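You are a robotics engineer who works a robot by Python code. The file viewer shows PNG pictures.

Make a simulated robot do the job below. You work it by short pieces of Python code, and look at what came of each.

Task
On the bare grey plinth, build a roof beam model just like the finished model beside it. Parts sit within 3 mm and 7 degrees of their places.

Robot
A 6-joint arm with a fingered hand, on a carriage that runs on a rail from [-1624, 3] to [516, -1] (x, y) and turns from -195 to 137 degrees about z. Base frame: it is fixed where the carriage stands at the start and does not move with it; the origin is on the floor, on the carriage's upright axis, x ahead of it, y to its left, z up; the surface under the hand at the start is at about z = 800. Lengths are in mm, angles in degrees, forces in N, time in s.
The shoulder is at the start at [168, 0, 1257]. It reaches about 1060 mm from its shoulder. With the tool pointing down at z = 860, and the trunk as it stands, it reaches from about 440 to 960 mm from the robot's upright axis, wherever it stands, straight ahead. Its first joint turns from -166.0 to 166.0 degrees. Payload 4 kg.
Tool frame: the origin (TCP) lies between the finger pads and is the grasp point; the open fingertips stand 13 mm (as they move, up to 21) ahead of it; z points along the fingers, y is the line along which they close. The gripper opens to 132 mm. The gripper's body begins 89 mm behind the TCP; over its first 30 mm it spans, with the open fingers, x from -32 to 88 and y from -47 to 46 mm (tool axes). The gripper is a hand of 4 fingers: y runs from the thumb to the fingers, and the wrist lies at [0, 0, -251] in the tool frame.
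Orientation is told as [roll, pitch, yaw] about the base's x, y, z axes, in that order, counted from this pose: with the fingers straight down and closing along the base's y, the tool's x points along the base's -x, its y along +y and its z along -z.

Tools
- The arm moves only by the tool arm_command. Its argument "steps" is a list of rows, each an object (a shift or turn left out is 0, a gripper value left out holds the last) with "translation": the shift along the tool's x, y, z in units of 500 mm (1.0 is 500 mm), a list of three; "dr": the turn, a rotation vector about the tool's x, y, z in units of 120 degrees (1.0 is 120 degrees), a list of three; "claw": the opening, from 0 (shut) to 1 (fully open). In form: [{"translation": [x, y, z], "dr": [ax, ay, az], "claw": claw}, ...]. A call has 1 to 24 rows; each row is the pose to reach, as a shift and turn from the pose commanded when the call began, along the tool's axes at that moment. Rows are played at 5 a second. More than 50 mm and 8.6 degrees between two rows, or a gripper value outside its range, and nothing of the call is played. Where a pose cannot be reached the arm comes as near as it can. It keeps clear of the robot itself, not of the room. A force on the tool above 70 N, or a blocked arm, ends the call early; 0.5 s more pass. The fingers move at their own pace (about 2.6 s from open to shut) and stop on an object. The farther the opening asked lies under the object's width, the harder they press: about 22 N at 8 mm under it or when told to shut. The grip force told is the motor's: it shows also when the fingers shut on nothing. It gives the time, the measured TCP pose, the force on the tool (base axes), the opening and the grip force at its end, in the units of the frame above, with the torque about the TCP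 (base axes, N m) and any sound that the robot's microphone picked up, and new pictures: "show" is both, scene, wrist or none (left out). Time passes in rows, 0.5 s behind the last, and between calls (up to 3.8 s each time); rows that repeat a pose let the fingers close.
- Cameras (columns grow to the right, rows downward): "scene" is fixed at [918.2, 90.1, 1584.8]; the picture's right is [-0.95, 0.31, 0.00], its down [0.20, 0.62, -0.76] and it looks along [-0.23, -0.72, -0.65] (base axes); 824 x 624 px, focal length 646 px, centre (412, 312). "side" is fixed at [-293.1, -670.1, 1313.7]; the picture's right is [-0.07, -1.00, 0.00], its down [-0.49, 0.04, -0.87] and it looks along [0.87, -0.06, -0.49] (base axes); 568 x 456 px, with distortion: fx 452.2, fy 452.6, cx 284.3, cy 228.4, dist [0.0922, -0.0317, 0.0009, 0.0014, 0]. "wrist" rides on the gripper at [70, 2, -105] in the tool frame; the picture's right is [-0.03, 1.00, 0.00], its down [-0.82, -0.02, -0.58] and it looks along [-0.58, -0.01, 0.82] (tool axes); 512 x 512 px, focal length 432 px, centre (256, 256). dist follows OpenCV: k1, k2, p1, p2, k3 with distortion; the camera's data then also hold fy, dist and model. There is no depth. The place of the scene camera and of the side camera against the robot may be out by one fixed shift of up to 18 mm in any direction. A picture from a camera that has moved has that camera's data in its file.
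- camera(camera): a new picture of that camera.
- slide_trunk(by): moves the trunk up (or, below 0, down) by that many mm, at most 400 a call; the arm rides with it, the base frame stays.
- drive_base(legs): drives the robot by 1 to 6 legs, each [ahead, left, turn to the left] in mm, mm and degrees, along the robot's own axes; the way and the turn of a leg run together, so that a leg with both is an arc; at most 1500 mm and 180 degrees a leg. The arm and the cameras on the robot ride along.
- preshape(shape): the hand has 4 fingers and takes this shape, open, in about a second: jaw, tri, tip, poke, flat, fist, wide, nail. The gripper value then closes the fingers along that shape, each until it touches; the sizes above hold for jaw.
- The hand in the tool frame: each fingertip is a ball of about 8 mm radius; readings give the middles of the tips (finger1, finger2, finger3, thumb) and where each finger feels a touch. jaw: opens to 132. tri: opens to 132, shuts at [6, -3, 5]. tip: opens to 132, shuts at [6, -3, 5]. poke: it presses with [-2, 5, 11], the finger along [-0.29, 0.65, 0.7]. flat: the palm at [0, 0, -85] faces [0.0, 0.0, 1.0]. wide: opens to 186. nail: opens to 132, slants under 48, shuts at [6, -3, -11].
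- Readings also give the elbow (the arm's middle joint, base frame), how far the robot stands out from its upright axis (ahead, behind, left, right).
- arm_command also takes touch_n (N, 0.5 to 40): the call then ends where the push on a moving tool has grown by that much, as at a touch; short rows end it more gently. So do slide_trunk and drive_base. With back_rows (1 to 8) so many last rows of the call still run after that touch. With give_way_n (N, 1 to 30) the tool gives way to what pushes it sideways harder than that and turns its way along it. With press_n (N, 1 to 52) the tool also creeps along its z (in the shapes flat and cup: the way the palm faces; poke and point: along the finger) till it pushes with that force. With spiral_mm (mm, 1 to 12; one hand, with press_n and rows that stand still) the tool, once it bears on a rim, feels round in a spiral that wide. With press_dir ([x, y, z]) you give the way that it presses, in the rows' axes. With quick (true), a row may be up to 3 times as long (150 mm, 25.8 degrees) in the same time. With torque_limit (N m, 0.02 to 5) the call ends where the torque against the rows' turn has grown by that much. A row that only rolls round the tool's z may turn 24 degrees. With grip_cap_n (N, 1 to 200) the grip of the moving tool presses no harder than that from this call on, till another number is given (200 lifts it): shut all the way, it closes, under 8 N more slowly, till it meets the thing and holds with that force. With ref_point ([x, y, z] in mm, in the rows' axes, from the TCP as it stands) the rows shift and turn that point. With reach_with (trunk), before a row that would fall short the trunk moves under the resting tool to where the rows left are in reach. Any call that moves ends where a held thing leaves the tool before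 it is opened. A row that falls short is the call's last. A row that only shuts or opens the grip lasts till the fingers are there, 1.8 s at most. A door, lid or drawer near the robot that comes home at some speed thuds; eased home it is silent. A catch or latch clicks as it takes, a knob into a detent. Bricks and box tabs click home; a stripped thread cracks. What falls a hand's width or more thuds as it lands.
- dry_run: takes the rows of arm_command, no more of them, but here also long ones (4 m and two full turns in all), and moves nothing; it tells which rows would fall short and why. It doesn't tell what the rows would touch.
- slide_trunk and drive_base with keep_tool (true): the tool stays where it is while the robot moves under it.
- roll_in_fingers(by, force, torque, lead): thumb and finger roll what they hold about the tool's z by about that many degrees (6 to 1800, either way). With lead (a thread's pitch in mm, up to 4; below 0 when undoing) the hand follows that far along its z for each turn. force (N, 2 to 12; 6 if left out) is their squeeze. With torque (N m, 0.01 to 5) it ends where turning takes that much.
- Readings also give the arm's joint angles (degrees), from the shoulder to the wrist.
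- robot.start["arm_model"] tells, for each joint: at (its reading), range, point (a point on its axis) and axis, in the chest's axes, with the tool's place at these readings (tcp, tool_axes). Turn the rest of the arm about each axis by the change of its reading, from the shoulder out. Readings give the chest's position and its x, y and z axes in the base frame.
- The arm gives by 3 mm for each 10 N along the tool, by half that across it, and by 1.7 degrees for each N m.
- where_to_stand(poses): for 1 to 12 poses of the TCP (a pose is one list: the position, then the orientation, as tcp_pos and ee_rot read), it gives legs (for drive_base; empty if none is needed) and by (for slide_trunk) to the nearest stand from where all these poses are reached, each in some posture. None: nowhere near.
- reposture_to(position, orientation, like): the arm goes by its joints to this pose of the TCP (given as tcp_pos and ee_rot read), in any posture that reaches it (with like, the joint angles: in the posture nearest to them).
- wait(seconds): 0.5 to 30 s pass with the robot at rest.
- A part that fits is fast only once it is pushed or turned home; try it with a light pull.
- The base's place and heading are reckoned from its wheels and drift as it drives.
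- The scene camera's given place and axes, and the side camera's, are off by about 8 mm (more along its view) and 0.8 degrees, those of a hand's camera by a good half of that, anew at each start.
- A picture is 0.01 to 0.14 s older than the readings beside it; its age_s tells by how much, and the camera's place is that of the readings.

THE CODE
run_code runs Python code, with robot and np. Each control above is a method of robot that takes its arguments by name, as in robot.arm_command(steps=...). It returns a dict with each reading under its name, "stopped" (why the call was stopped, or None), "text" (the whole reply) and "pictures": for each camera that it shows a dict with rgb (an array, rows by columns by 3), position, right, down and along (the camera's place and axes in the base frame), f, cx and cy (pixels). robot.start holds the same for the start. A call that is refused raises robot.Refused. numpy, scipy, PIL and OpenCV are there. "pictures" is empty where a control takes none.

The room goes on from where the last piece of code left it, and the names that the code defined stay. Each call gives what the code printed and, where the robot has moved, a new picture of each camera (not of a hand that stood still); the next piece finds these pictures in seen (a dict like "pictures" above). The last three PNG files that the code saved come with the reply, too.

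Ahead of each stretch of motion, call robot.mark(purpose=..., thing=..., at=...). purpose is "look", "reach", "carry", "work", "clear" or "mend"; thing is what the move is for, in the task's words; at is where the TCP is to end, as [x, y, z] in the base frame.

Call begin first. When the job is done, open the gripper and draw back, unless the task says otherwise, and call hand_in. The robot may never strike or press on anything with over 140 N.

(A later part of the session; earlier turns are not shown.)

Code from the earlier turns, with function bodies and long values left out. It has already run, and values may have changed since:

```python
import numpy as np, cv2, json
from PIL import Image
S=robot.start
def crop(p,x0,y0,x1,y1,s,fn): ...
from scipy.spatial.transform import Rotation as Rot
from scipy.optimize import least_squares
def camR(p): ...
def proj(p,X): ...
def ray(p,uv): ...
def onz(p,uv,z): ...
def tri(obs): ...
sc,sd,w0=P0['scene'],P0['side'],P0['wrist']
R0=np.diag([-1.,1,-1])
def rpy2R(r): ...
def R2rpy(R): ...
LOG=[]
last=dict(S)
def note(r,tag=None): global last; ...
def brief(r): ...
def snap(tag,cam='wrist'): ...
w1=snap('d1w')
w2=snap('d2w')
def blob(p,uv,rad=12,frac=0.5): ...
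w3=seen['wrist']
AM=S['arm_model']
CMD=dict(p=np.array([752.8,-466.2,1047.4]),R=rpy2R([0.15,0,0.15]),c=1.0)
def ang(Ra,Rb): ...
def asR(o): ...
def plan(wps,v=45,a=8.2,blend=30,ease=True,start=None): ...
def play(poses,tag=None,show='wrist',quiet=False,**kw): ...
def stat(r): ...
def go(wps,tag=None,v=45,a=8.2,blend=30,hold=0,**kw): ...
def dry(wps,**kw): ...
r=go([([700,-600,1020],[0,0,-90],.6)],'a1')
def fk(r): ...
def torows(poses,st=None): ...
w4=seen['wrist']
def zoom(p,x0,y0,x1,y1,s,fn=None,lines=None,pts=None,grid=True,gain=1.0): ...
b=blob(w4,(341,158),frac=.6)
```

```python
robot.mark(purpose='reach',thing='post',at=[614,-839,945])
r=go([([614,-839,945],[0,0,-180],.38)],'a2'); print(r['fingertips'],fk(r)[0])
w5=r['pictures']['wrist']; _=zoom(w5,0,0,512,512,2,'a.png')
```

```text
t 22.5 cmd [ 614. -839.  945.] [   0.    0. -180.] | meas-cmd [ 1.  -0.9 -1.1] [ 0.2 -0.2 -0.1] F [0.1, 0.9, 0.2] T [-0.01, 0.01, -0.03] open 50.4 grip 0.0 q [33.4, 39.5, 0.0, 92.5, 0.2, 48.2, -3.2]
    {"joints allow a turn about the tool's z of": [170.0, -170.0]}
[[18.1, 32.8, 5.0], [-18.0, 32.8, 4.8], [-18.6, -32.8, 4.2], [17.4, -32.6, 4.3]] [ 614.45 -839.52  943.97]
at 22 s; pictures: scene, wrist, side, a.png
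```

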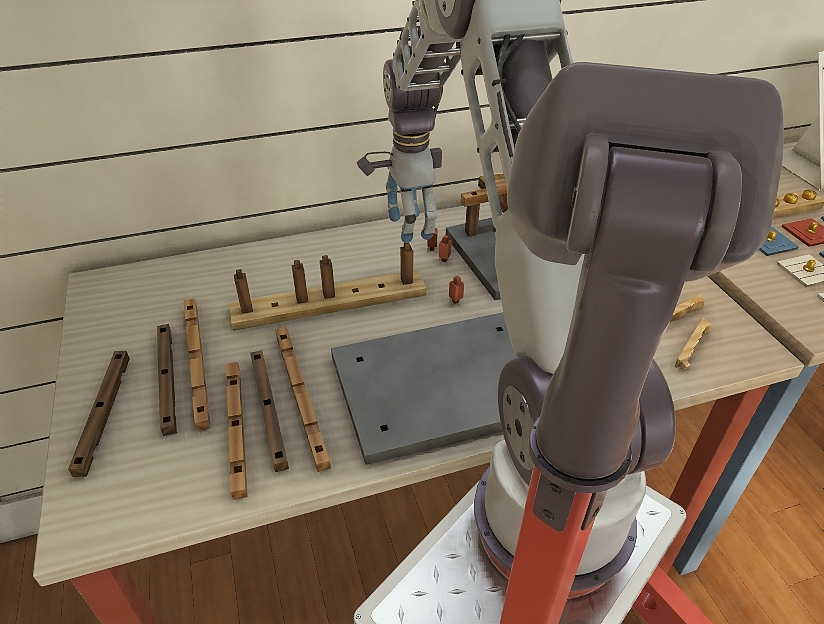

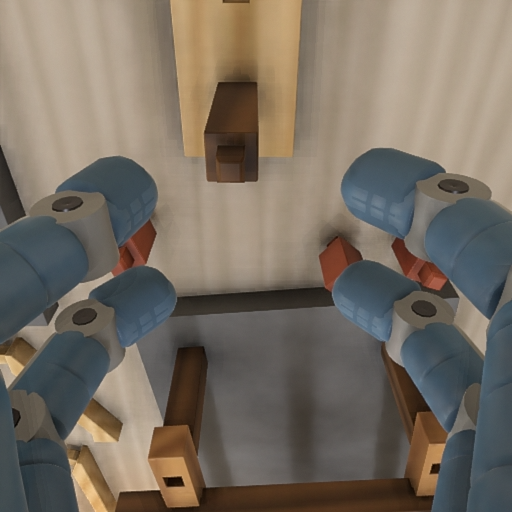

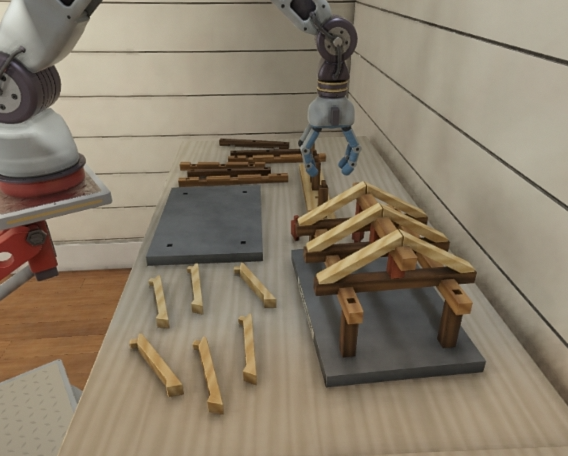

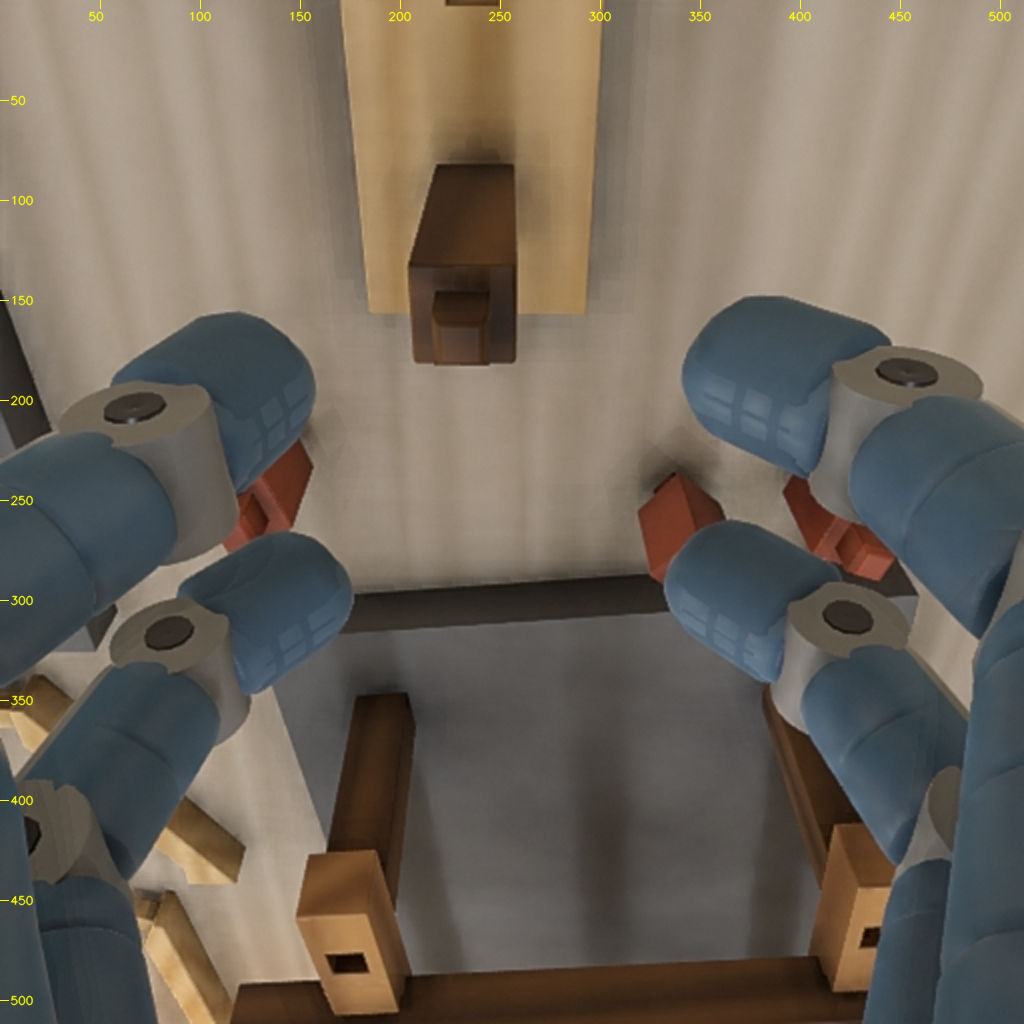

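```python
from scipy.ndimage import map_coordinates, gaussian_filter
# ---------- shapes: list of quads/polygons (occluders) + list of edges
def prism(poly,y0,y1):
    "poly in (x,z), extruded along y"
    poly=np.array(poly,float); A=np.c_[poly[:,0],np.full(len(poly),y0),poly[:,1]]; B=A.copy(); B[:,1]=y1
    E=[];T=[];n=len(poly)
    for i in range(n):
        j=(i+1)%n; E+=[(A[i],A[j]),(B[i],B[j]),(A[i],B[i])]; T+=[(A[i],A[j],B[j]),(A[i],B[j],B[i])]
    for tr in earclip(poly): T+=[tuple(A[list(tr)]),tuple(B[list(tr)])]
    return E,T
_ec={}
def earclip(poly):
    key=(len(poly),tuple(np.round(np.array(poly).ravel()/6).astype(int)))
    if key in _ec: return _ec[key]
    P=np.array(poly); idx=list(range(len(P))); cr=lambda a,b:a[0]*b[1]-a[1]*b[0]
    sg=np.sign(sum(cr(P[i],P[(i+1)%len(P)]) for i in idx)); out=[]
    while len(idx)>3:
        for k in range(len(idx)):
            a,b,c=idx[k-1],idx[k],idx[(k+1)%len(idx)]
            if sg*cr(P[b]-P[a],P[c]-P[b])<=1e-9: continue
            if any(all(sg*cr(P[v]-P[u],P[m]-P[u])>=-1e-9 for u,v in((a,b),(b,c),(c,a))) for m in idx if m not in(a,b,c)): continue
            out.append((a,b,c)); idx.pop(k); break
        else: break
    out.append(tuple(idx[:3])); _ec[key]=out; return out
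def box(x0,x1,y0,y1,z0,z1): return prism([(x0,z0),(x1,z0),(x1,z1),(x0,z1)],y0,y1)
def sq(cx,cy,z,w,w2=None):
    w2=w2 or w; c=[np.array([cx+a*w/2,cy+b*w2/2,z]) for a,b in((-1,-1),(1,-1),(1,1),(-1,1))]
    return [(c[i],c[(i+1)%4]) for i in range(4)],[]
def tenon(cx,cy,z0,L,w,ch=1.0,cl=3.0):
    s=np.sign(L); lv=[(z0,w),(z0+L-s*cl,w),(z0+L,w-2*ch)]; C=[[np.array([cx+a*ww/2,cy+b*ww/2,z]) for a,b in((-1,-1),(1,-1),(1,1),(-1,1))] for z,ww in lv]
    E=[];T=[]
    for i in range(4):
        j=(i+1)%4; E+=[(C[0][i],C[0][j]),(C[0][i],C[1][i]),(C[2][i],C[2][j])]
        for k in (0,1): T+=[(C[k][i],C[k][j],C[k+1][j]),(C[k][i],C[k+1][j],C[k+1][i])]
    T+=[(C[2][0],C[2][1],C[2][2]),(C[2][0],C[2][2],C[2][3])]
    return E,T
def join(*a): return np.array(sum([list(x[0]) for x in a],[]),float).reshape(-1,2,3),np.array(sum([list(x[1]) for x in a],[]),float).reshape(-1,3,3)
def put(sh,p,R=np.eye(3)):
    if np.isscalar(R): R=Rz(R)
    return sh[0]@R.T+p, sh[1]@R.T+p
def Rz(a): return Rot.from_euler('z',a,degrees=True).as_matrix()
def Rv(v): return Rot.from_rotvec(np.radians(v)).as_matrix()
def visible(o,X,T,eps=0.6):
    if len(T)==0: return np.ones(len(X),bool)
    d=X-o; L=np.linalg.norm(d,axis=1); d=d/L[:,None]
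    e1=T[:,1]-T[:,0]; e2=T[:,2]-T[:,0]; s=o-T[:,0]; q=np.cross(s,e1); n=np.cross(e2,e1)
    det=d@n.T; det[np.abs(det)<1e-9]=1e-9
    u=(d@np.cross(e2,s).T)/det; v=(d@q.T)/det; t=(e2*q).sum(1)[None]/det
    hit=(u>1e-4)&(v>1e-4)&(u+v<1+1e-9)&(t>0)&(t<L[:,None]-eps)
    return ~hit.any(1)
def fingermask(p):
    if 'mask' in p: return p['mask']
    im=cv2.GaussianBlur(p['rgb'],(5,5),0).astype(float); b=((im[...,2]-im[...,0])/(im.sum(2)/3+5)>0.3).astype(np.uint8)
    b=cv2.morphologyEx(b,cv2.MORPH_OPEN,np.ones((3,3),np.uint8))
    if p['rgb'].shape[0]==512:
        b=cv2.morphologyEx(b,cv2.MORPH_CLOSE,cv2.getStructuringElement(cv2.MORPH_ELLIPSE,(15,15)))
        for sl in (np.s_[:,:250],np.s_[:,250:]):
            h=b[sl].copy(); far=np.zeros_like(h); 
            hh=cv2.morphologyEx(h,cv2.MORPH_CLOSE,cv2.getStructuringElement(cv2.MORPH_RECT,(61,1))); b[sl]=hh
    p['mask']=cv2.dilate(b,np.ones((9,9),np.uint8))>0; return p['mask']
def samples(cam,E,T,step=4,mask=None,occ=None):
    ii=[];tt=[]; H,W=cam['rgb'].shape[:2]; ax=camR(cam)[2]
    for i,(a,b) in enumerate(E):
        if min((a-cam['position'])@ax,(b-cam['position'])@ax)<5: L=np.linalg.norm(a-b)*2
        else: uv=proj(cam,[a,b]); L=np.linalg.norm(uv[1]-uv[0])
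        if L<4: continue
        n=int(min(80,max(1,(L-3)/step))); m=min(.3,2/L); t=m+(1-2*m)*(np.arange(n)+.5)/n
        ii+=[i]*n; tt+=list(t)
    ii=np.array(ii,int); tt=np.array(tt); X=E[ii,0]+(E[ii,1]-E[ii,0])*tt[:,None]; uv=proj(cam,X)
    ok=((X-cam['position'])@ax>20)&(uv[:,0]>4)&(uv[:,0]<W-5)&(uv[:,1]>4)&(uv[:,1]<H-5)
    ii,tt,X,uv=ii[ok],tt[ok],X[ok],uv[ok]
    ok=visible(cam['position'],X,T if occ is None else np.vstack([T,occ]))
    if mask is not None: ok&=~mask[uv[:,1].astype(int),uv[:,0].astype(int)]
    return ii[ok],tt[ok]
def search(pic,uv,tan,rad,gmin=2.0):
    if 'lg' not in pic: pic['lg']=gaussian_filter(np.sqrt(pic['rgb'].astype(float)+4)*16,(0.5,0.5,0))
    nrm=np.c_[-tan[:,1],tan[:,0]]; s=np.arange(-rad-1,rad+1.01,.25); prof=0
    for o in (-1.5,0,1.5):
        q=uv[:,None]+nrm[:,None]*s[None,:,None]+tan[:,None]*o
        prof=prof+np.stack([map_coordinates(pic['lg'][...,c],[q[...,1],q[...,0]],order=1,mode='nearest') for c in range(3)],-1)/3
    g=np.linalg.norm(prof[:,4:]-prof[:,:-4],axis=2)/1.732; s=s[2:-2]
    g=gaussian_filter(g,(0,1.0)); pk=np.zeros_like(g,bool); pk[:,1:-1]=(g[:,1:-1]>=g[:,2:])&(g[:,1:-1]>g[:,:-2])
    k=np.argmax(g*pk*np.exp(-.5*(s/(rad*.7))**2),1); k=np.clip(k,1,len(s)-2); r=np.arange(len(uv))
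    a,b,c=g[r,k-1],g[r,k],g[r,k+1]; off=s[k]+.25*np.clip(.5*(a-c)/(a-2*b+c-1e-9),-1,1)
    ok=(b>gmin)&pk[r,k]
    return uv+nrm*off[:,None],nrm,ok,np.clip(b/10,.25,1)
def efit(fun,x0,sig,rads=(8,5,3,2,1.5),step=4,verbose=True,extra=None,px=1.0):
    "fun(x)->list of (cam,(E,T)[,occ]); x0,sig dicts"
    keys=list(x0); v0=np.array([x0[k] for k in keys],float); sg=np.array([sig.get(k,0) for k in keys],float); fr=sg>0; v=v0.copy()
    def D(z):
        w=v0.copy(); w[fr]=z; return dict(zip(keys,w))
    z=v0[fr].copy()
    for rad in rads:
        M=[]
        for it in fun(D(z)):
            cam,(E,T)=it[:2]; pic=cam.get('pic',cam)
            ii,tt=samples(cam,E,T,step,fingermask(pic),it[2] if len(it)>2 else None)
            if len(ii)==0: M.append(None); continue
            X=E[ii,0]+(E[ii,1]-E[ii,0])*tt[:,None]; uv=proj(cam,X); dd=E[ii,1]-E[ii,0]; tan=proj(cam,X+dd/np.linalg.norm(dd,axis=1)[:,None]*.1)-uv; tan/=np.linalg.norm(tan,axis=1)[:,None]
            q,n,ok,w=search(pic,uv,tan,rad); cnt=np.bincount(ii[ok],minlength=len(E))[ii]; w=w*np.minimum(1,np.sqrt(10/np.maximum(cnt,1)))
            M.append((ii[ok],tt[ok],q[ok],n[ok],w[ok]))
        c=max(.35,rad/5)
        def res(z,raw=False):
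            out=[]; d=D(z)
            for it,m in zip(fun(d),M):
                if m is None: out.append(np.zeros(0)); continue
                cam,(E,T)=it[:2]; ii,tt,q,n,w=m; e=((proj(cam,E[ii,0]+(E[ii,1]-E[ii,0])*tt[:,None])-q)*n).sum(1)
                out.append(e if raw else w*np.sign(e)*c*np.sqrt(np.log1p((e/c)**2))/px)
            if raw: return out
            return np.concatenate(out+[(z-v0[fr])/sg[fr]]+([extra(d)] if extra else []))
        sol=least_squares(res,z,max_nfev=12,x_scale=np.minimum(sg[fr],1)); z=sol.x
    d=D(z); sd=dict(zip(np.array(keys)[fr],np.sqrt(np.diag(np.linalg.inv(sol.jac.T@sol.jac)))))
    if verbose:
        print(' '.join(f'{k}={d[k]:.2f}({sd[k]:.2f})' for k in keys if k in sd and not k.startswith('_')))
        print('  n,med:',[(len(e),round(float(np.median(np.abs(e))),2) if len(e) else None) for e in res(z,True)])
    return d
def wire(cam,sh,occ=None,col=(0,255,0),dots=True):
    E,T=sh; ii,tt=samples(cam,E,T,3,fingermask(cam.get('pic',cam)),occ); X=E[ii,0]+(E[ii,1]-E[ii,0])*tt[:,None]
    return proj(cam,X) if len(X) else np.zeros((0,2))
def show(cam,shs,fn=None,s=None,roi=None,gain=1.2,size=800):
    if isinstance(shs,tuple): shs=[shs]
    sh=join(*shs); uv=wire(cam,sh); H,W=cam['rgb'].shape[:2]
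    if roi is None: roi=(max(0,int(uv[:,0].min())-20),max(0,int(uv[:,1].min())-20),min(W,int(uv[:,0].max())+20),min(H,int(uv[:,1].max())+20))
    s=s or min(6,size/max(roi[2]-roi[0],roi[3]-roi[1])); c=zoom(cam,*roi,s,gain=gain)
    for q in uv: cv2.circle(c,tuple((((q-roi[:2]+.5)*s-.5)*16).astype(int).tolist()),14,(0,255,0),-1,cv2.LINE_AA,4)
    if fn: Image.fromarray(c).save(fn)
    return c
def sheet(ims,fn):
    h=max(i.shape[0] for i in ims); Image.fromarray(np.hstack([np.pad(i,((0,h-i.shape[0]),(0,4),(0,0))) for i in ims])).save(fn)
# wrist camera model
CT0=np.array([70,1.8,-105.]); CR0=np.array([[-0.0245,0.9997,-0.0017],[-0.8152,-0.021,-0.5788],[-0.5787,-0.0126,0.8155]]); u,_,vt=np.linalg.svd(CR0); CR0=u@vt
CAL=dict(cx=0,cy=0,cz=0,ca=0,cb=0,cc=0,cf=431.9)
def wcam(pic,p,R,cal=None):
    c=cal or CAL; Rc=CR0@Rv([c['ca'],c['cb'],c['cc']]).T@R.T
    return dict(position=p+R@(CT0+[c['cx'],c['cy'],c['cz']]),right=Rc[0],down=Rc[1],along=Rc[2],f=c['cf'],cx=255.5,cy=255.5,rgb=pic['rgb'],pic=pic,_R=Rc)
_camR=camR
def camR(p): return p['_R'] if '_R' in p else _camR(p)
def est(r,pic=None,cmd=None):
    "best guess of the tool pose from all readings"
    ps=[np.array(r['tcp_pos']),fk(r)[0]]; Rs=[rpy2R(r['ee_rot']),fk(r)[1]]
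    if pic is not None:
        R=_camR(pic).T@CR0; Rs.append(R); ps.append(pic['position']-R@CT0)
    return np.mean(ps,0),Rot.from_matrix(np.array(Rs)).mean().as_matrix()
V={}
for k,pic,r in (('w0',w0,S),('w1',w1,LOG[1]['r']),('w2',w2,LOG[3]['r']),('w3',w3,[l for l in LOG if l['tag']=='t1w'][0]['r']),('w4',w4,[l for l in LOG if l['tag']=='a1'][0]['r']),('w5',w5,last)):
    V[k]=(pic,)+est(r,pic); print(k,V[k][1],R2rpy(V[k][2]))
def plinth(d): return put(join(box(-d['PL']/2,d['PL']/2,-d['PW']/2,d['PW']/2,-d['PT'],0),*[sq(a*d['HX'],b*d['HY'],0,d['HW']) for a in(-1,1) for b in(-1,1)]),[d['Px'],d['Py'],d['Pz']],d['Pa'])
def postsh(d): return join(box(-d['pw']/2,d['pw']/2,-d['pw']/2,d['pw']/2,0,d['ph']),tenon(0,0,d['ph'],d['tl'],d['tw']))
def rack(d,which=(0,3,4,6)):
    a=[box(-d['RL']/2,d['RL']/2,-d['RW']/2,d['RW']/2,-d['RT'],0)]
    for i in range(7):
        a.append(put(postsh(d),[(i-3)*d['RS'],0,0]) if i in which else sq((i-3)*d['RS'],0,0,d['HW']))
    return put(join(*a),[d['Rx'],d['Ry'],d['Rz']],d['Ra'])
G=dict(PL=320,PW=220,PT=22,HX=124,HY=75,HW=11,Px=639,Py=-579,Pz=826,Pa=-1.2,pw=19,ph=75,tl=12,tw=10,RL=350,RW=56,RT=20,RS=50,Rx=772,Ry=-840,Rz=822,Ra=-1.4)
sheet([show(wcam(*V[k]),[plinth(G),rack(G)],s=1.2,roi=(0,0,512,512)) for k in('w1','w4','w5')],'a.png')
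```

```text
w0 [ 240.47 -465.74 1046.72] [-0.07  0.07 -0.05]
w1 [ 490.35 -466.47 1047.3 ] [-0.06  0.07 -0.2 ]
w2 [ 751.96 -467.64 1047.98] [-0.07  0.05  0.  ]
w3 [ 753.17 -465.91 1047.7 ] [ 0.13 -0.05  0.16]
w4 [ 700.11 -599.4  1020.64] [  0.08  -0.13 -90.  ]
w5 [ 614.6  -839.44  944.49] [ -0.21   0.2  179.89]
at 22 s; pictures: a.png
```

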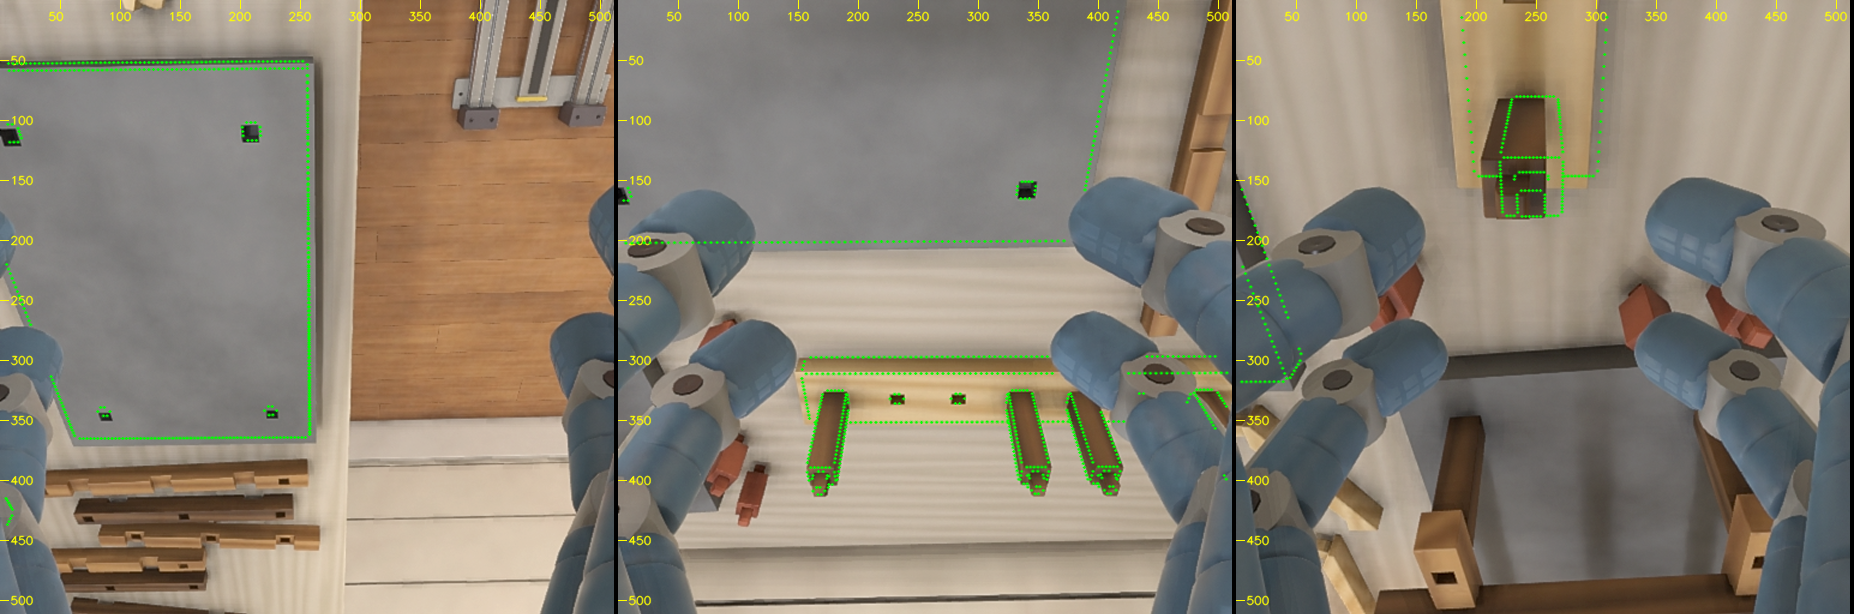

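```python
def fcam(pic,d,n):
    R=_camR(pic)@Rv([d[n+'a'],d[n+'b'],d[n+'c']]).T; c={k:v for k,v in pic.items() if k not in('lg','mask')}
    c.update(position=pic['position']+[d[n+'x'],d[n+'y'],d[n+'z']],_R=R,pic=pic,cx=pic['cx']-.5,cy=pic['cy']-.5); return c
def vcam(k,d):
    pic,p,R=V[k]; n='_'+k
    if n+'x' in d: p=p+[d[n+'x'],d[n+'y'],d[n+'z']]; R=Rv([d[n+'a'],d[n+'b'],d[n+'c']])@R
    return wcam(pic,p,R,d)
def addv(x0,sg,k,sp=.35,sa=.07,sxy=None,sc_=None):
    for a in 'xyzabc':
        x0.setdefault('_'+k+a,0); sg['_'+k+a]=(sxy or sp) if a in 'xy' else sp if a=='z' else (sc_ or sa) if a=='c' else sa
G.update(PL=328,PW=228,RL=360,RW=60,Ry=-837,HY=75.5,HX=124.5)
x0={**G,**CAL}; sg={k:5 for k in G}; sg.update(Pa=1,Ra=1,cx=3,cy=3,cz=3,ca=.5,cb=.5,cc=.5,cf=0,pw=1,tw=1,HW=1,tl=2,RS=1)
for k in V: addv(x0,sg,k,**(dict(sxy=2,sc_=.2) if k in('w0','w1','w2') else {}))
def f(d): return [(vcam(k,d),join(plinth(d),rack(d)) if k in('w4','w5') else plinth(d)) for k in V]
d=efit(f,x0,sg,rads=(10,8,5,3,2,1.5))
sheet([show(vcam(k,d),[plinth(d),rack(d)],s=1.2,roi=(0,0,512,512)) for k in('w1','w4','w5')],'a.png')
Image.fromarray(np.hstack([(p['rgb']*(1-.6*fingermask(p))[...,None]).astype(np.uint8) for p in (w4,w5)])).save('b.png')
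```

```text
PL=329.32(0.88) PW=229.51(0.61) PT=21.13(0.47) HX=124.80(0.37) HY=74.90(0.26) HW=10.67(0.23) Px=639.52(0.37) Py=-576.93(0.35) Pz=826.44(2.34) Pa=-0.73(0.16) pw=19.27(0.14) ph=74.14(0.49) tl=13.37(0.41) tw=9.41(0.25) RL=358.54(1.14) RW=59.52(0.45) RT=18.08(0.67) RS=49.89(0.14) Rx=773.69(0.75) Ry=-836.46(0.76) Rz=823.44(2.39) Ra=-1.79(0.19) cx=1.67(0.65) cy=0.17(0.76) cz=0.62(2.32) ca=-0.26(0.10) cb=0.13(0.08) cc=0.01(0.16)
  n,med: [(248, 0.11), (303, 0.14), (100, 0.22), (95, 0.19), (496, 0.16), (176, 0.25)]
at 22 s; pictures: a.png, b.png
```

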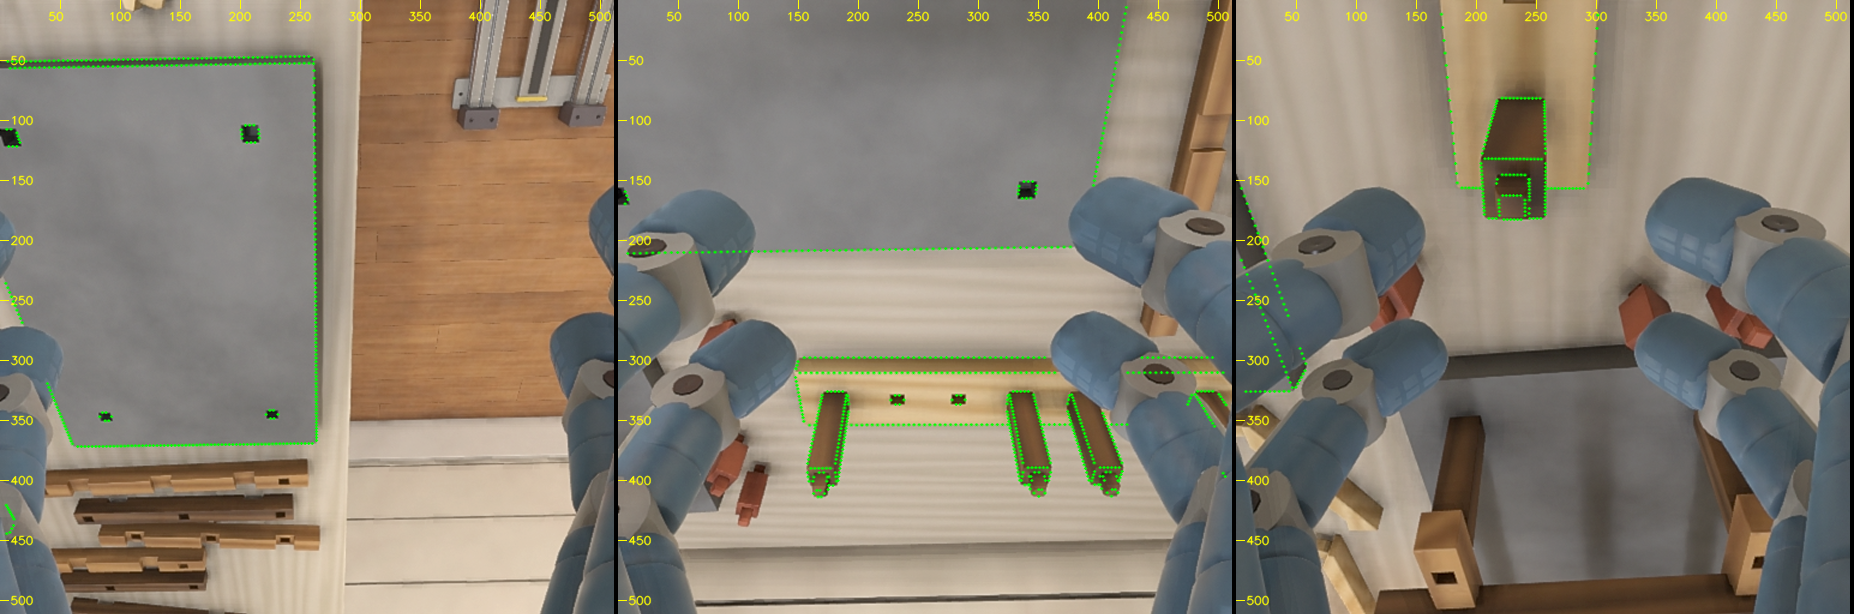

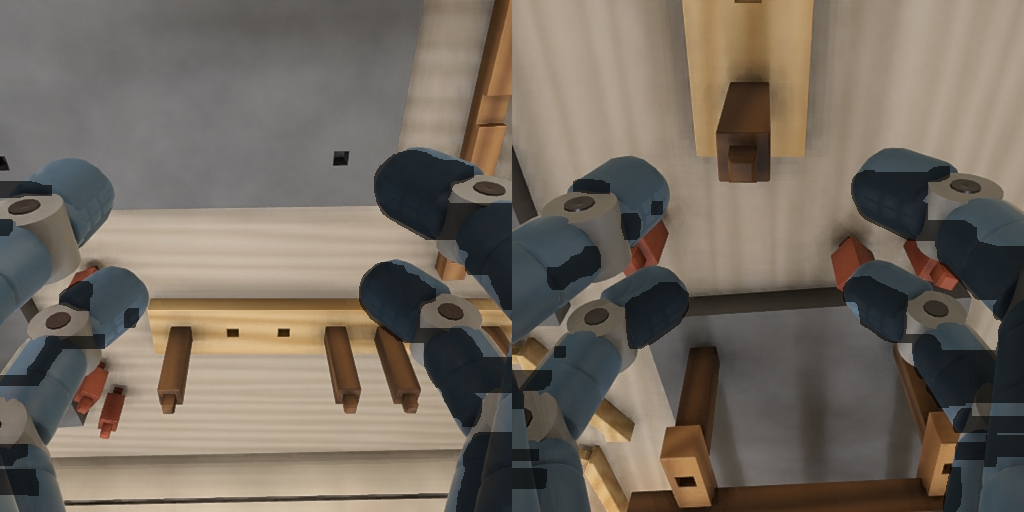

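```python
def fingermask(p):
    if 'mask2' in p: return p['mask2']
    im=cv2.GaussianBlur(p['rgb'],(5,5),0).astype(float); b=((im[...,2]-im[...,0])/(im.sum(2)/3+5)>(0.17 if p['rgb'].shape[0]==512 else .4)).astype(np.uint8)
    b=cv2.morphologyEx(b,cv2.MORPH_OPEN,np.ones((5,5),np.uint8))
    if p['rgb'].shape[0]==512:
        g=((np.abs(im[...,0]-im[...,2])<22)).astype(np.uint8)
        for sl in (np.s_[:,:252],np.s_[:,252:]):
            h=b[sl].copy(); cl=cv2.morphologyEx(h,cv2.MORPH_CLOSE,cv2.getStructuringElement(cv2.MORPH_ELLIPSE,(91,91)))
            b[sl]=h|(cv2.dilate(cl,np.ones((9,9),np.uint8))&g[sl])
    p['mask2']=cv2.dilate(b,np.ones((7,7),np.uint8))>0; return p['mask2']
def search(pic,uv,tan,rad,gmin=2.0):
    if 'lg2' not in pic: pic['lg2']=gaussian_filter(pic['rgb'].astype(np.float32),(0.5,0.5,0))
    nrm=np.c_[-tan[:,1],tan[:,0]]; s=np.arange(-rad-1,rad+1.01,.25); prof=0
    for o in (-1.5,0,1.5):
        q=uv[:,None]+nrm[:,None]*s[None,:,None]+tan[:,None]*o
        prof=prof+np.stack([map_coordinates(pic['lg2'][...,c],[q[...,1],q[...,0]],order=1,mode='nearest') for c in range(3)],-1)/3
    g=np.linalg.norm(prof[:,4:]-prof[:,:-4],axis=2)/1.732*np.sqrt(100/(prof.mean((1,2))+10))[:,None]; s=s[2:-2]
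    g=gaussian_filter(g,(0,1.0)); pk=np.zeros_like(g,bool); pk[:,1:-1]=(g[:,1:-1]>=g[:,2:])&(g[:,1:-1]>g[:,:-2])
    k=np.argmax(g*pk*np.exp(-.5*(s/(rad*.7))**2),1); k=np.clip(k,1,len(s)-2); r=np.arange(len(uv))
    a,b,c=g[r,k-1],g[r,k],g[r,k+1]; off=s[k]+.25*np.clip(.5*(a-c)/(a-2*b+c-1e-9),-1,1)
    ok=(b>gmin)&pk[r,k]
    return uv+nrm*off[:,None],nrm,ok,np.clip(b/10,.25,1)
x1=dict(d); 
for k in x1:
    if k.startswith('_'): x1[k]=0
x1.update(cz=4.6,Pz=822.4,Rz=819.4); sg2=dict(sg); sg2['cz']=1
d=efit(f,x1,sg2,rads=(4,3,2,1.5),extra=lambda d:np.array([(d['Pz']-d['PT']-d['Rz']+d['RT'])/.1,(d['Pz']-d['PT']-800)/1]))
c=wcam(w5,np.zeros(3),np.eye(3),d)
tips=np.array(last['fingertips']); uv=proj(c,tips); dep=(tips-c['position'])@c['along']
im=zoom(w5,60,120,460,380,3)
for q,z in zip(uv,dep): cv2.circle(im,tuple(((q-[60,120]+.5)*3).astype(int).tolist()),int(8*431.9/z*3),(255,255,0),1)
Image.fromarray(im).save('a.png')
Image.fromarray(np.hstack([(p['rgb']*(1-.6*fingermask(p))[...,None]).astype(np.uint8) for p in (w4,w5)])).save('b.png')
print(np.array([d['Rx'],d['Ry'],d['Rz']])+Rz(d['Ra'])@[-3*d['RS'],0,0])
```

```text
PL=329.66(0.87) PW=229.69(0.60) PT=21.18(0.51) HX=124.91(0.36) HY=74.96(0.25) HW=10.86(0.23) Px=639.44(0.38) Py=-576.87(0.35) Pz=821.71(0.85) Pa=-0.71(0.16) pw=19.41(0.13) ph=74.24(0.45) tl=13.71(0.39) tw=9.27(0.23) RL=358.96(1.06) RW=59.69(0.44) RT=17.91(0.57) RS=49.93(0.13) Rx=773.86(0.74) Ry=-836.65(0.73) Rz=818.44(0.93) Ra=-1.82(0.19) cx=1.76(0.64) cy=0.23(0.74) cz=5.06(0.79) ca=-0.27(0.09) cb=0.14(0.08) cc=0.01(0.16)
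  n,med: [(240, 0.11), (288, 0.15), (100, 0.21), (96, 0.16), (472, 0.15), (157, 0.22)]
[ 624.15 -831.89  818.44]
at 22 s; pictures: a.png, b.png
```

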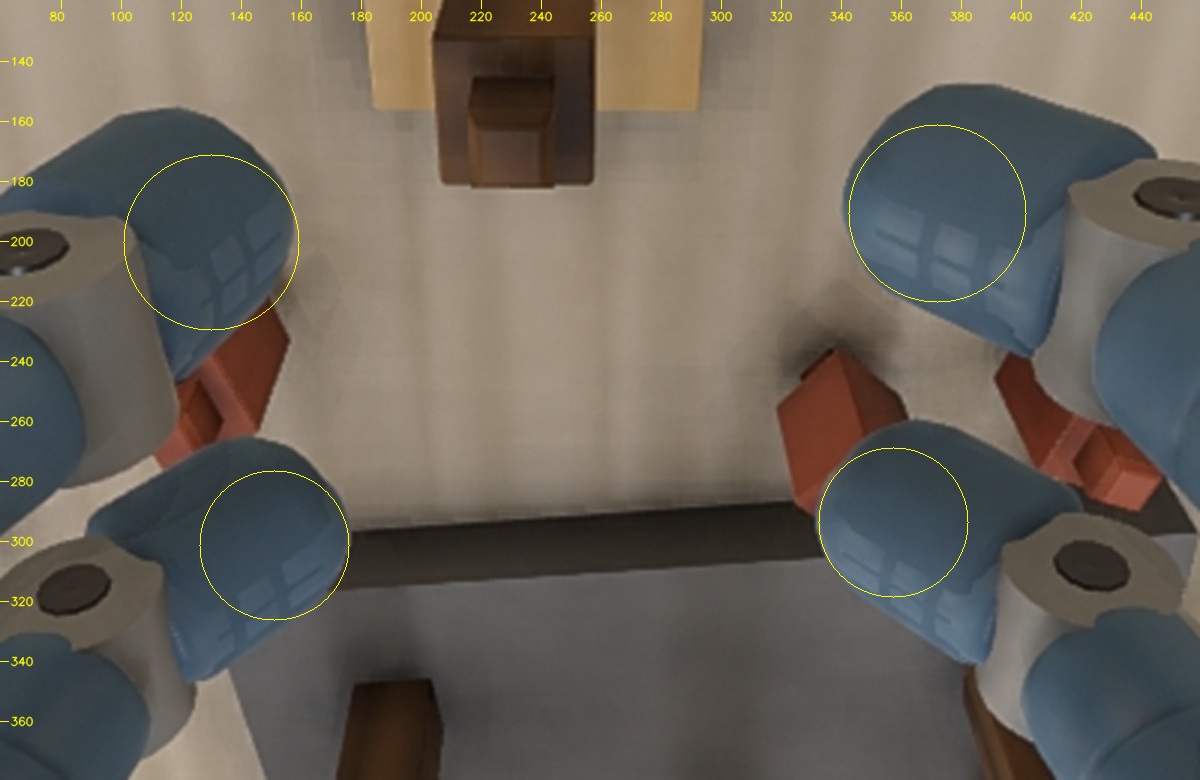

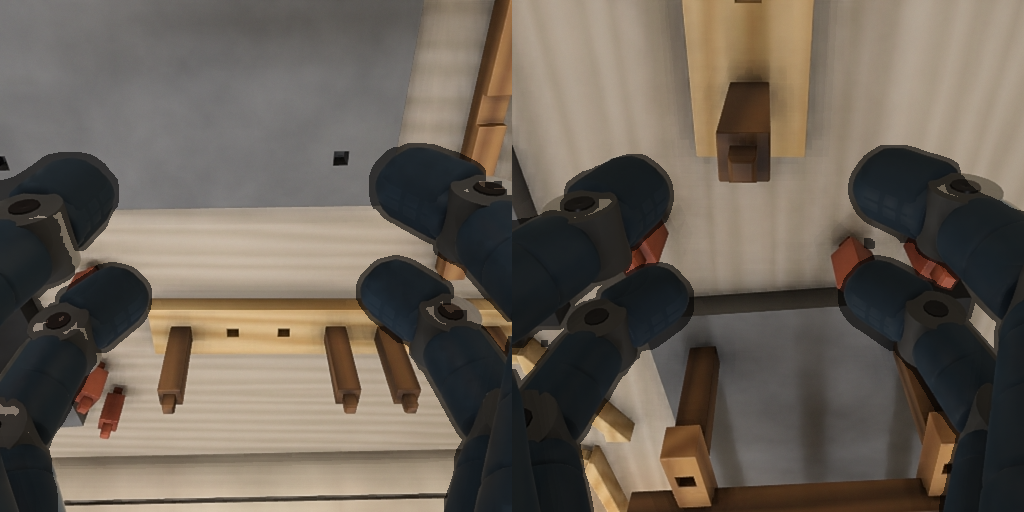

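```python
CAL={k:d[k] for k in CAL}; G={k:d[k] for k in G}
def cur(r=None):
    r=r or last; pic=r['pictures'].get('wrist') if r.get('pictures') else None
    return est(r,pic)
def view(name,r=None):
    r=r or last; pic=r['pictures']['wrist']; V[name]=(pic,)+est(r,pic); return wcam(*V[name])
OFF=dict(p=np.zeros(3),R=np.eye(3))
def upd():
    p,R=cur(); OFF.update(p=p-CMD['p'],R=R@CMD['R'].T)
def W2C(p,o,c=None):
    "true pose -> commanded pose"
    return (np.array(p,float)-OFF['p'],OFF['R'].T@asR(o),c)
upd()
PIN=np.array([18,0,5.])
def postxy(i): return np.array([G['Rx'],G['Ry'],G['Rz']])+Rz(G['Ra'])@[(i-3)*G['RS'],0,0]
Rg=rpy2R([0,0,-180+G['Ra']]); pg=postxy(0)+[0,0,62]-Rg@PIN; print(pg)
robot.mark(purpose='reach',thing='post',at=pg.round(1).tolist())
ps=plan([W2C(pg+[0,0,30],Rg,.3),W2C(pg,Rg,.28)],v=30); ps+=[(ps[-1][0],ps[-1][1],.07)]
r=play(ps,'g1'); print(r['text'])
```

```text
[ 606.16 -831.32  885.44]
t 24.7 cmd [ 605.6 -830.9  885.9] [  0.2  -0.2 178.3] | meas-cmd [ 0.8 -0.9 -0. ] [-0.19 -0.29 -0.19] F [-0.6, -1.3, 0.2] T [-0.03, -0.02, -0.01] open 15.0 grip 19.5 q [34.2, 43.4, 0.0, 95.9, 0.1, 40.3, -2.2]
    {'touch': [[18.4, 8.8, 5.0], None, None, [18.2, -11.3, 5.0]], "joints allow a turn about the tool's z of": [170.0, -170.0]}
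clock: 24.7
tcp_pos: [606.4, -831.8, 885.9]
ee_rot: [0.4, 0.1, 178.1]
wrist_force: [-0.6, -1.3, 0.2]
ft_torque: [-0.03, -0.02, -0.01]
opening: 15.0
grip_force: 19.5
shape: tip
fingertips: [[18.4, 13.2, 4.3], [-17.9, 6.0, 0.9], [-18.0, -5.3, 0.8], [17.6, -15.8, 5.1]]
touch: [[18.4, 8.8, 5.0], -, -, [18.2, -11.3, 5.0]]
joint angles: [34.2, 43.4, 0.0, 95.9, 0.1, 40.3, -2.2]
elbow: [626.2, -553.4, 1396.2]
joints allow a turn about the tool's z of: [170.0, -170.0]
trunk travel left (down, up): [-431.0, 197.0]
robot x, y, heading: [513.6, 1.0, -60.0]
stands out: [827.0, 1307.0, 268.0, 2108.0]
chest position: [647.3, -234.4, 1115.4]
chest axes: [[0.5035, -0.864, 0.0], [0.864, 0.5035, 0.0], [0.0, 0.0, 1.0]]
at 25 s; pictures: scene, wrist, side
```

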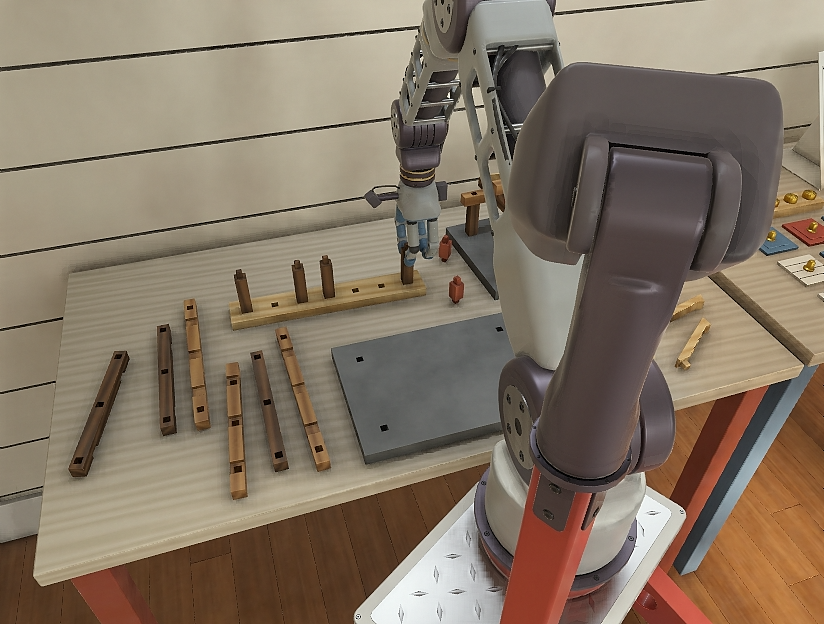

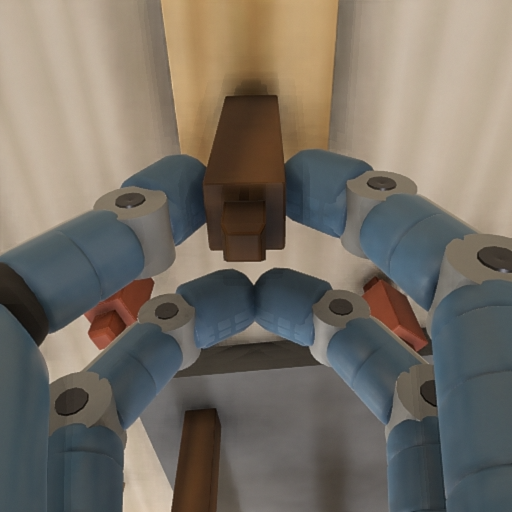

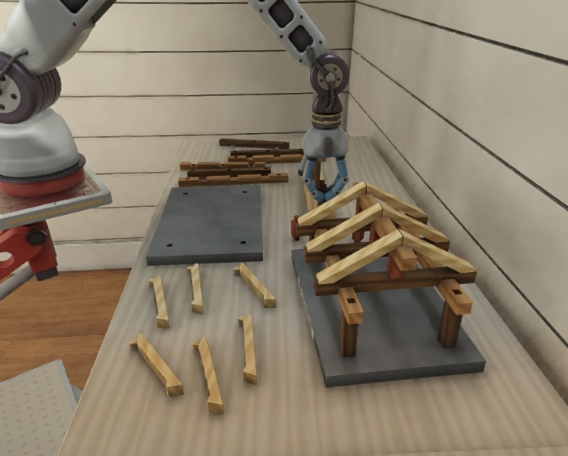

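```python
view('g1')
def hole(a,b,g=None):
    g=g or G; return np.array([g['Px'],g['Py'],g['Pz']])+Rz(g['Pa'])@[a*g['HX'],b*g['HY'],0]
Rp=rpy2R([0,0,-180+G['Pa']]); pp=hole(-1,1)+[0,0,62]-Rp@PIN; print(pp)
wps=[(CMD['p']+[0,0,45],CMD['R'],.07),W2C([570,-690,935],Rp),W2C(pp+[0,-20,30],Rp)]
dry(wps)
robot.mark(purpose='carry',thing='post',at=pp.round(1).tolist())
ps=plan([(CMD['p']+[0,0,22],CMD['R'],.07)],v=14,ease=False); st=dict(p=ps[-1][0],R=ps[-1][1],c=.07)
ps+=plan(wps,start=st)
r=play(ps,'h1'); c=view('h1'); _=zoom(c,130,0,380,280,3.5,'a.png',gain=1.3)
```

```text
[ 497.46 -500.16  888.71]
every row is in reach
fingertips at the last pose, as now bent (base frame): [[516.0, -534.0, 913.0], [480.0, -526.0, 918.0], [480.0, -514.0, 917.0], [516.0, -504.0, 913.0]]
t 27.5 cmd [ 496.9 -519.7  919.2] [  0.2  -0.2 179.4] | meas-cmd [1.3 0.4 0.9] [-0.19 -0.1  -0.  ] F [1.0, 0.8, -0.8] T [0.03, 0.02, -0.01] open 14.1 grip 13.3 q [58.1, 16.0, 0.0, 144.3, 0.4, 19.3, -27.5]
    {'touch': [[18.1, 9.8, 4.4], None, None, [18.4, -9.3, 5.5]], "joints allow a turn about the tool's z of": [200.0, -140.0]}
at 28 s; pictures: scene, wrist, side, a.png
```

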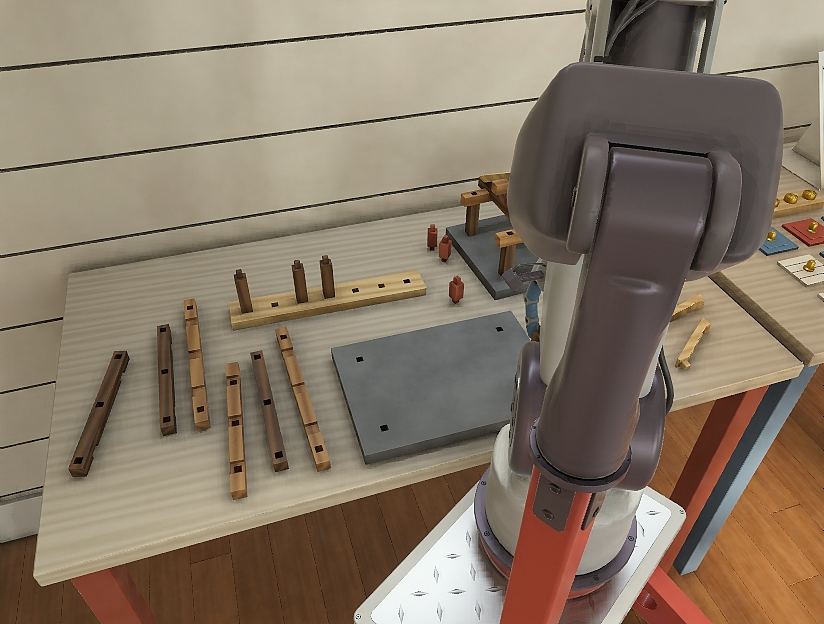

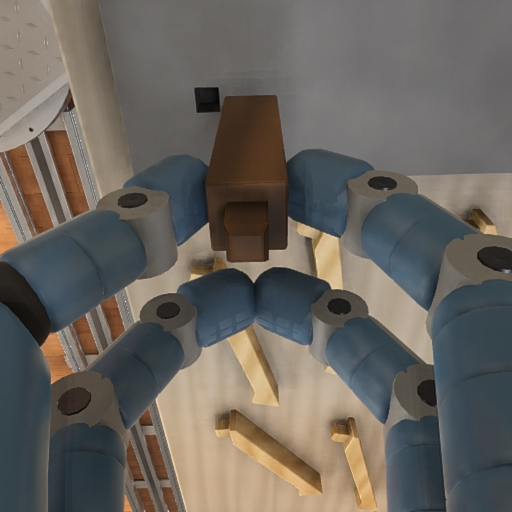

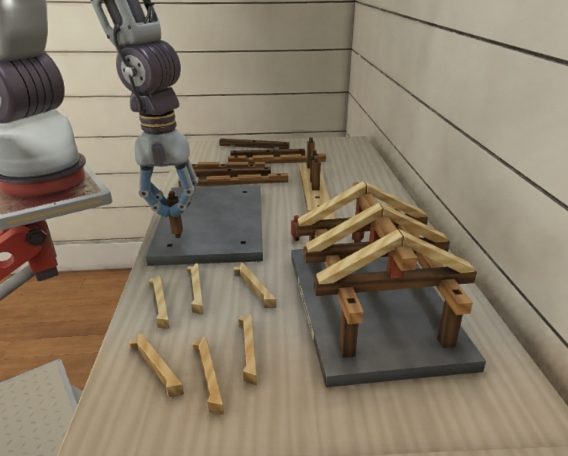

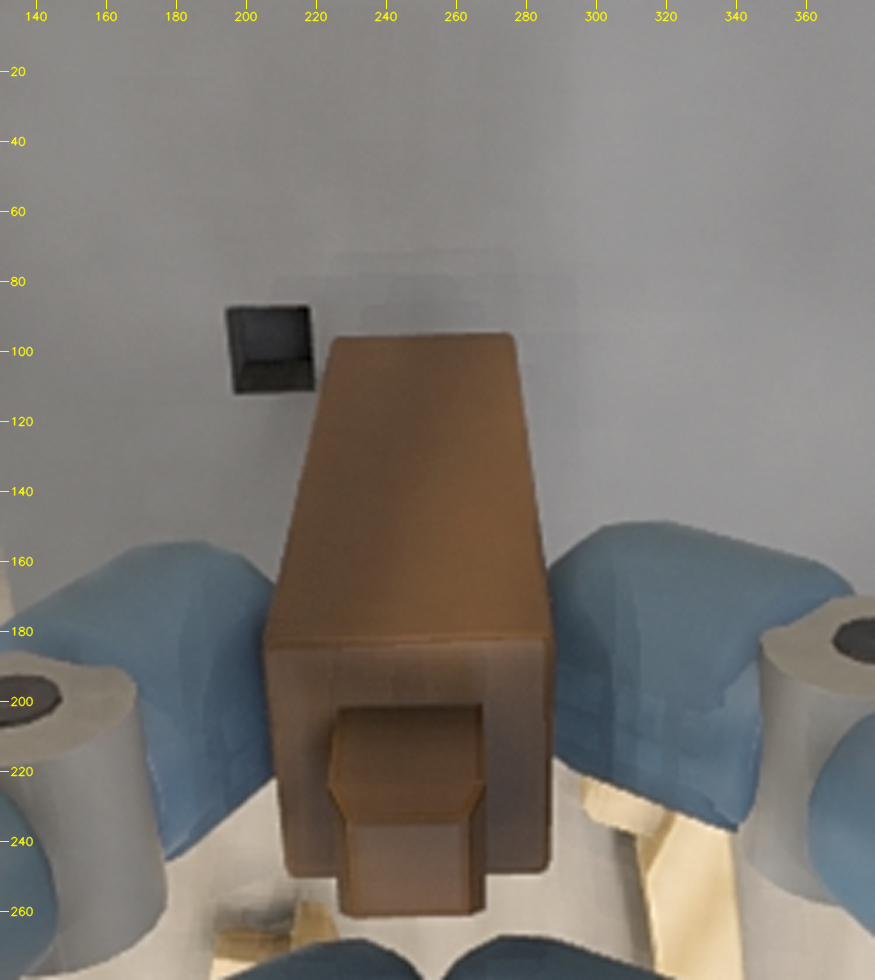

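```python
def tenon(cx,cy,z0,L,w,ch=1.0,cl=3.0):
    s=np.sign(L); lv=[(z0,w),(z0+L-s*cl,w),(z0+L,w-2*ch)]; C=[[np.array([cx+a*ww/2,cy+b*ww/2,z]) for a,b in((-1,-1),(1,-1),(1,1),(-1,1))] for z,ww in lv]
    E=[];T=[]
    for i in range(4):
        j=(i+1)%4; E+=[(C[0][i],C[0][j]),(C[0][i],C[1][i]),(C[2][i],C[2][j]),(C[1][i],C[2][i])]
        for k in (0,1): T+=[(C[k][i],C[k][j],C[k+1][j]),(C[k][i],C[k+1][j],C[k+1][i])]
    T+=[(C[2][0],C[2][1],C[2][2]),(C[2][0],C[2][2],C[2][3])]
    return E,T
def postsh(d): return join(box(-d['pw']/2,d['pw']/2,-d['pw']/2,d['pw']/2,0,d['ph']),tenon(0,0,d['ph'],d['tl'],d['tw'],d['ch'],d['cl']))
G.update(ch=1.2,cl=3)
def vpose(k,d):
    pic,p,R=V[k]; n='_'+k
    if n+'x' in d: p=p+[d[n+'x'],d[n+'y'],d[n+'z']]; R=Rv([d[n+'a'],d[n+'b'],d[n+'c']])@R
    return p,R
def pose(d,n,Rb=np.eye(3)): return np.array([d[n+'x'],d[n+'y'],d[n+'z']]),Rv([d[n+'a'],d[n+'b'],d[n+'c']])@Rb
def held(sh,k,d,n,Rb):
    p,R=vpose(k,d); t,Q=pose(d,n,Rb); return put(put(sh,t,Q),p,R)
x0={**G,**CAL,'Hx':18,'Hy':0,'Hz':67,'Ha':0,'Hb':0,'Hc':0}; sg={k:2 for k in x0}; sg.update(Pa=1,Ra=1,cx=3,cy=3,cz=.7,ca=.5,cb=.5,cc=.5,cf=0,pw=1,tw=1,HW=1,tl=2,RS=1,ch=.5,cl=1)
for k in V: addv(x0,sg,k,**(dict(sxy=2,sc_=.2) if k in('w0','w1','w2') else {}))
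def f(d):
    out=[]; pl=plinth(d); rk=rack(d)
    for k in V:
        if k=='g1': out.append((vcam(k,d),rack(d,(3,4,6)),put(postsh(d),postxy(0),G['Ra'])[1])); continue
        out.append((vcam(k,d),join(pl,rk) if k in('w4','w5') else join(pl,held(postsh(d),k,d,'H',R0)) if k=='h1' else pl))
    return out
ex=lambda d:np.array([(d['Pz']-d['PT']-d['Rz']+d['RT'])/.1])
d=efit(f,x0,sg,rads=(6,4,3,2,1.5),extra=ex)
print({k:round(v,2) for k,v in d.items() if k.startswith('_h1')})
_=show(vcam('h1',d),f(d)[-1][1],'a.png',roi=(90,0,400,280),s=3)
```

```text
PL=329.73(0.64) PW=229.92(0.41) PT=21.22(0.49) HX=124.97(0.26) HY=75.08(0.18) HW=10.85(0.16) Px=639.58(0.29) Py=-576.99(0.27) Pz=821.60(0.77) Pa=-0.77(0.11) pw=19.41(0.12) ph=74.37(0.40) tl=13.46(0.23) tw=9.69(0.20) RL=359.13(0.79) RW=59.47(0.29) RT=18.05(0.52) RS=49.97(0.10) Rx=773.65(0.57) Ry=-837.19(0.50) Rz=818.43(0.83) Ra=-1.90(0.15) ch=1.30(0.11) cl=2.70(0.68) cx=1.56(0.43) cy=0.26(0.50) cz=5.00(0.62) ca=-0.28(0.08) cb=0.12(0.07) cc=0.10(0.11) Hx=17.56(0.42) Hy=0.18(0.38) Hz=67.21(0.98) Ha=-0.77(0.18) Hb=0.13(0.25) Hc=0.19(0.62)
  n,med: [(240, 0.11), (288, 0.16), (100, 0.21), (96, 0.16), (473, 0.15), (160, 0.21), (22, 0.08), (170, 0.16)]
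{'_h1x': np.float64(-0.07), '_h1y': np.float64(-0.09), '_h1z': np.float64(0.05), '_h1a': np.float64(-0.01), '_h1b': np.float64(0.01), '_h1c': np.float64(-0.01)}
at 28 s; pictures: a.png
```

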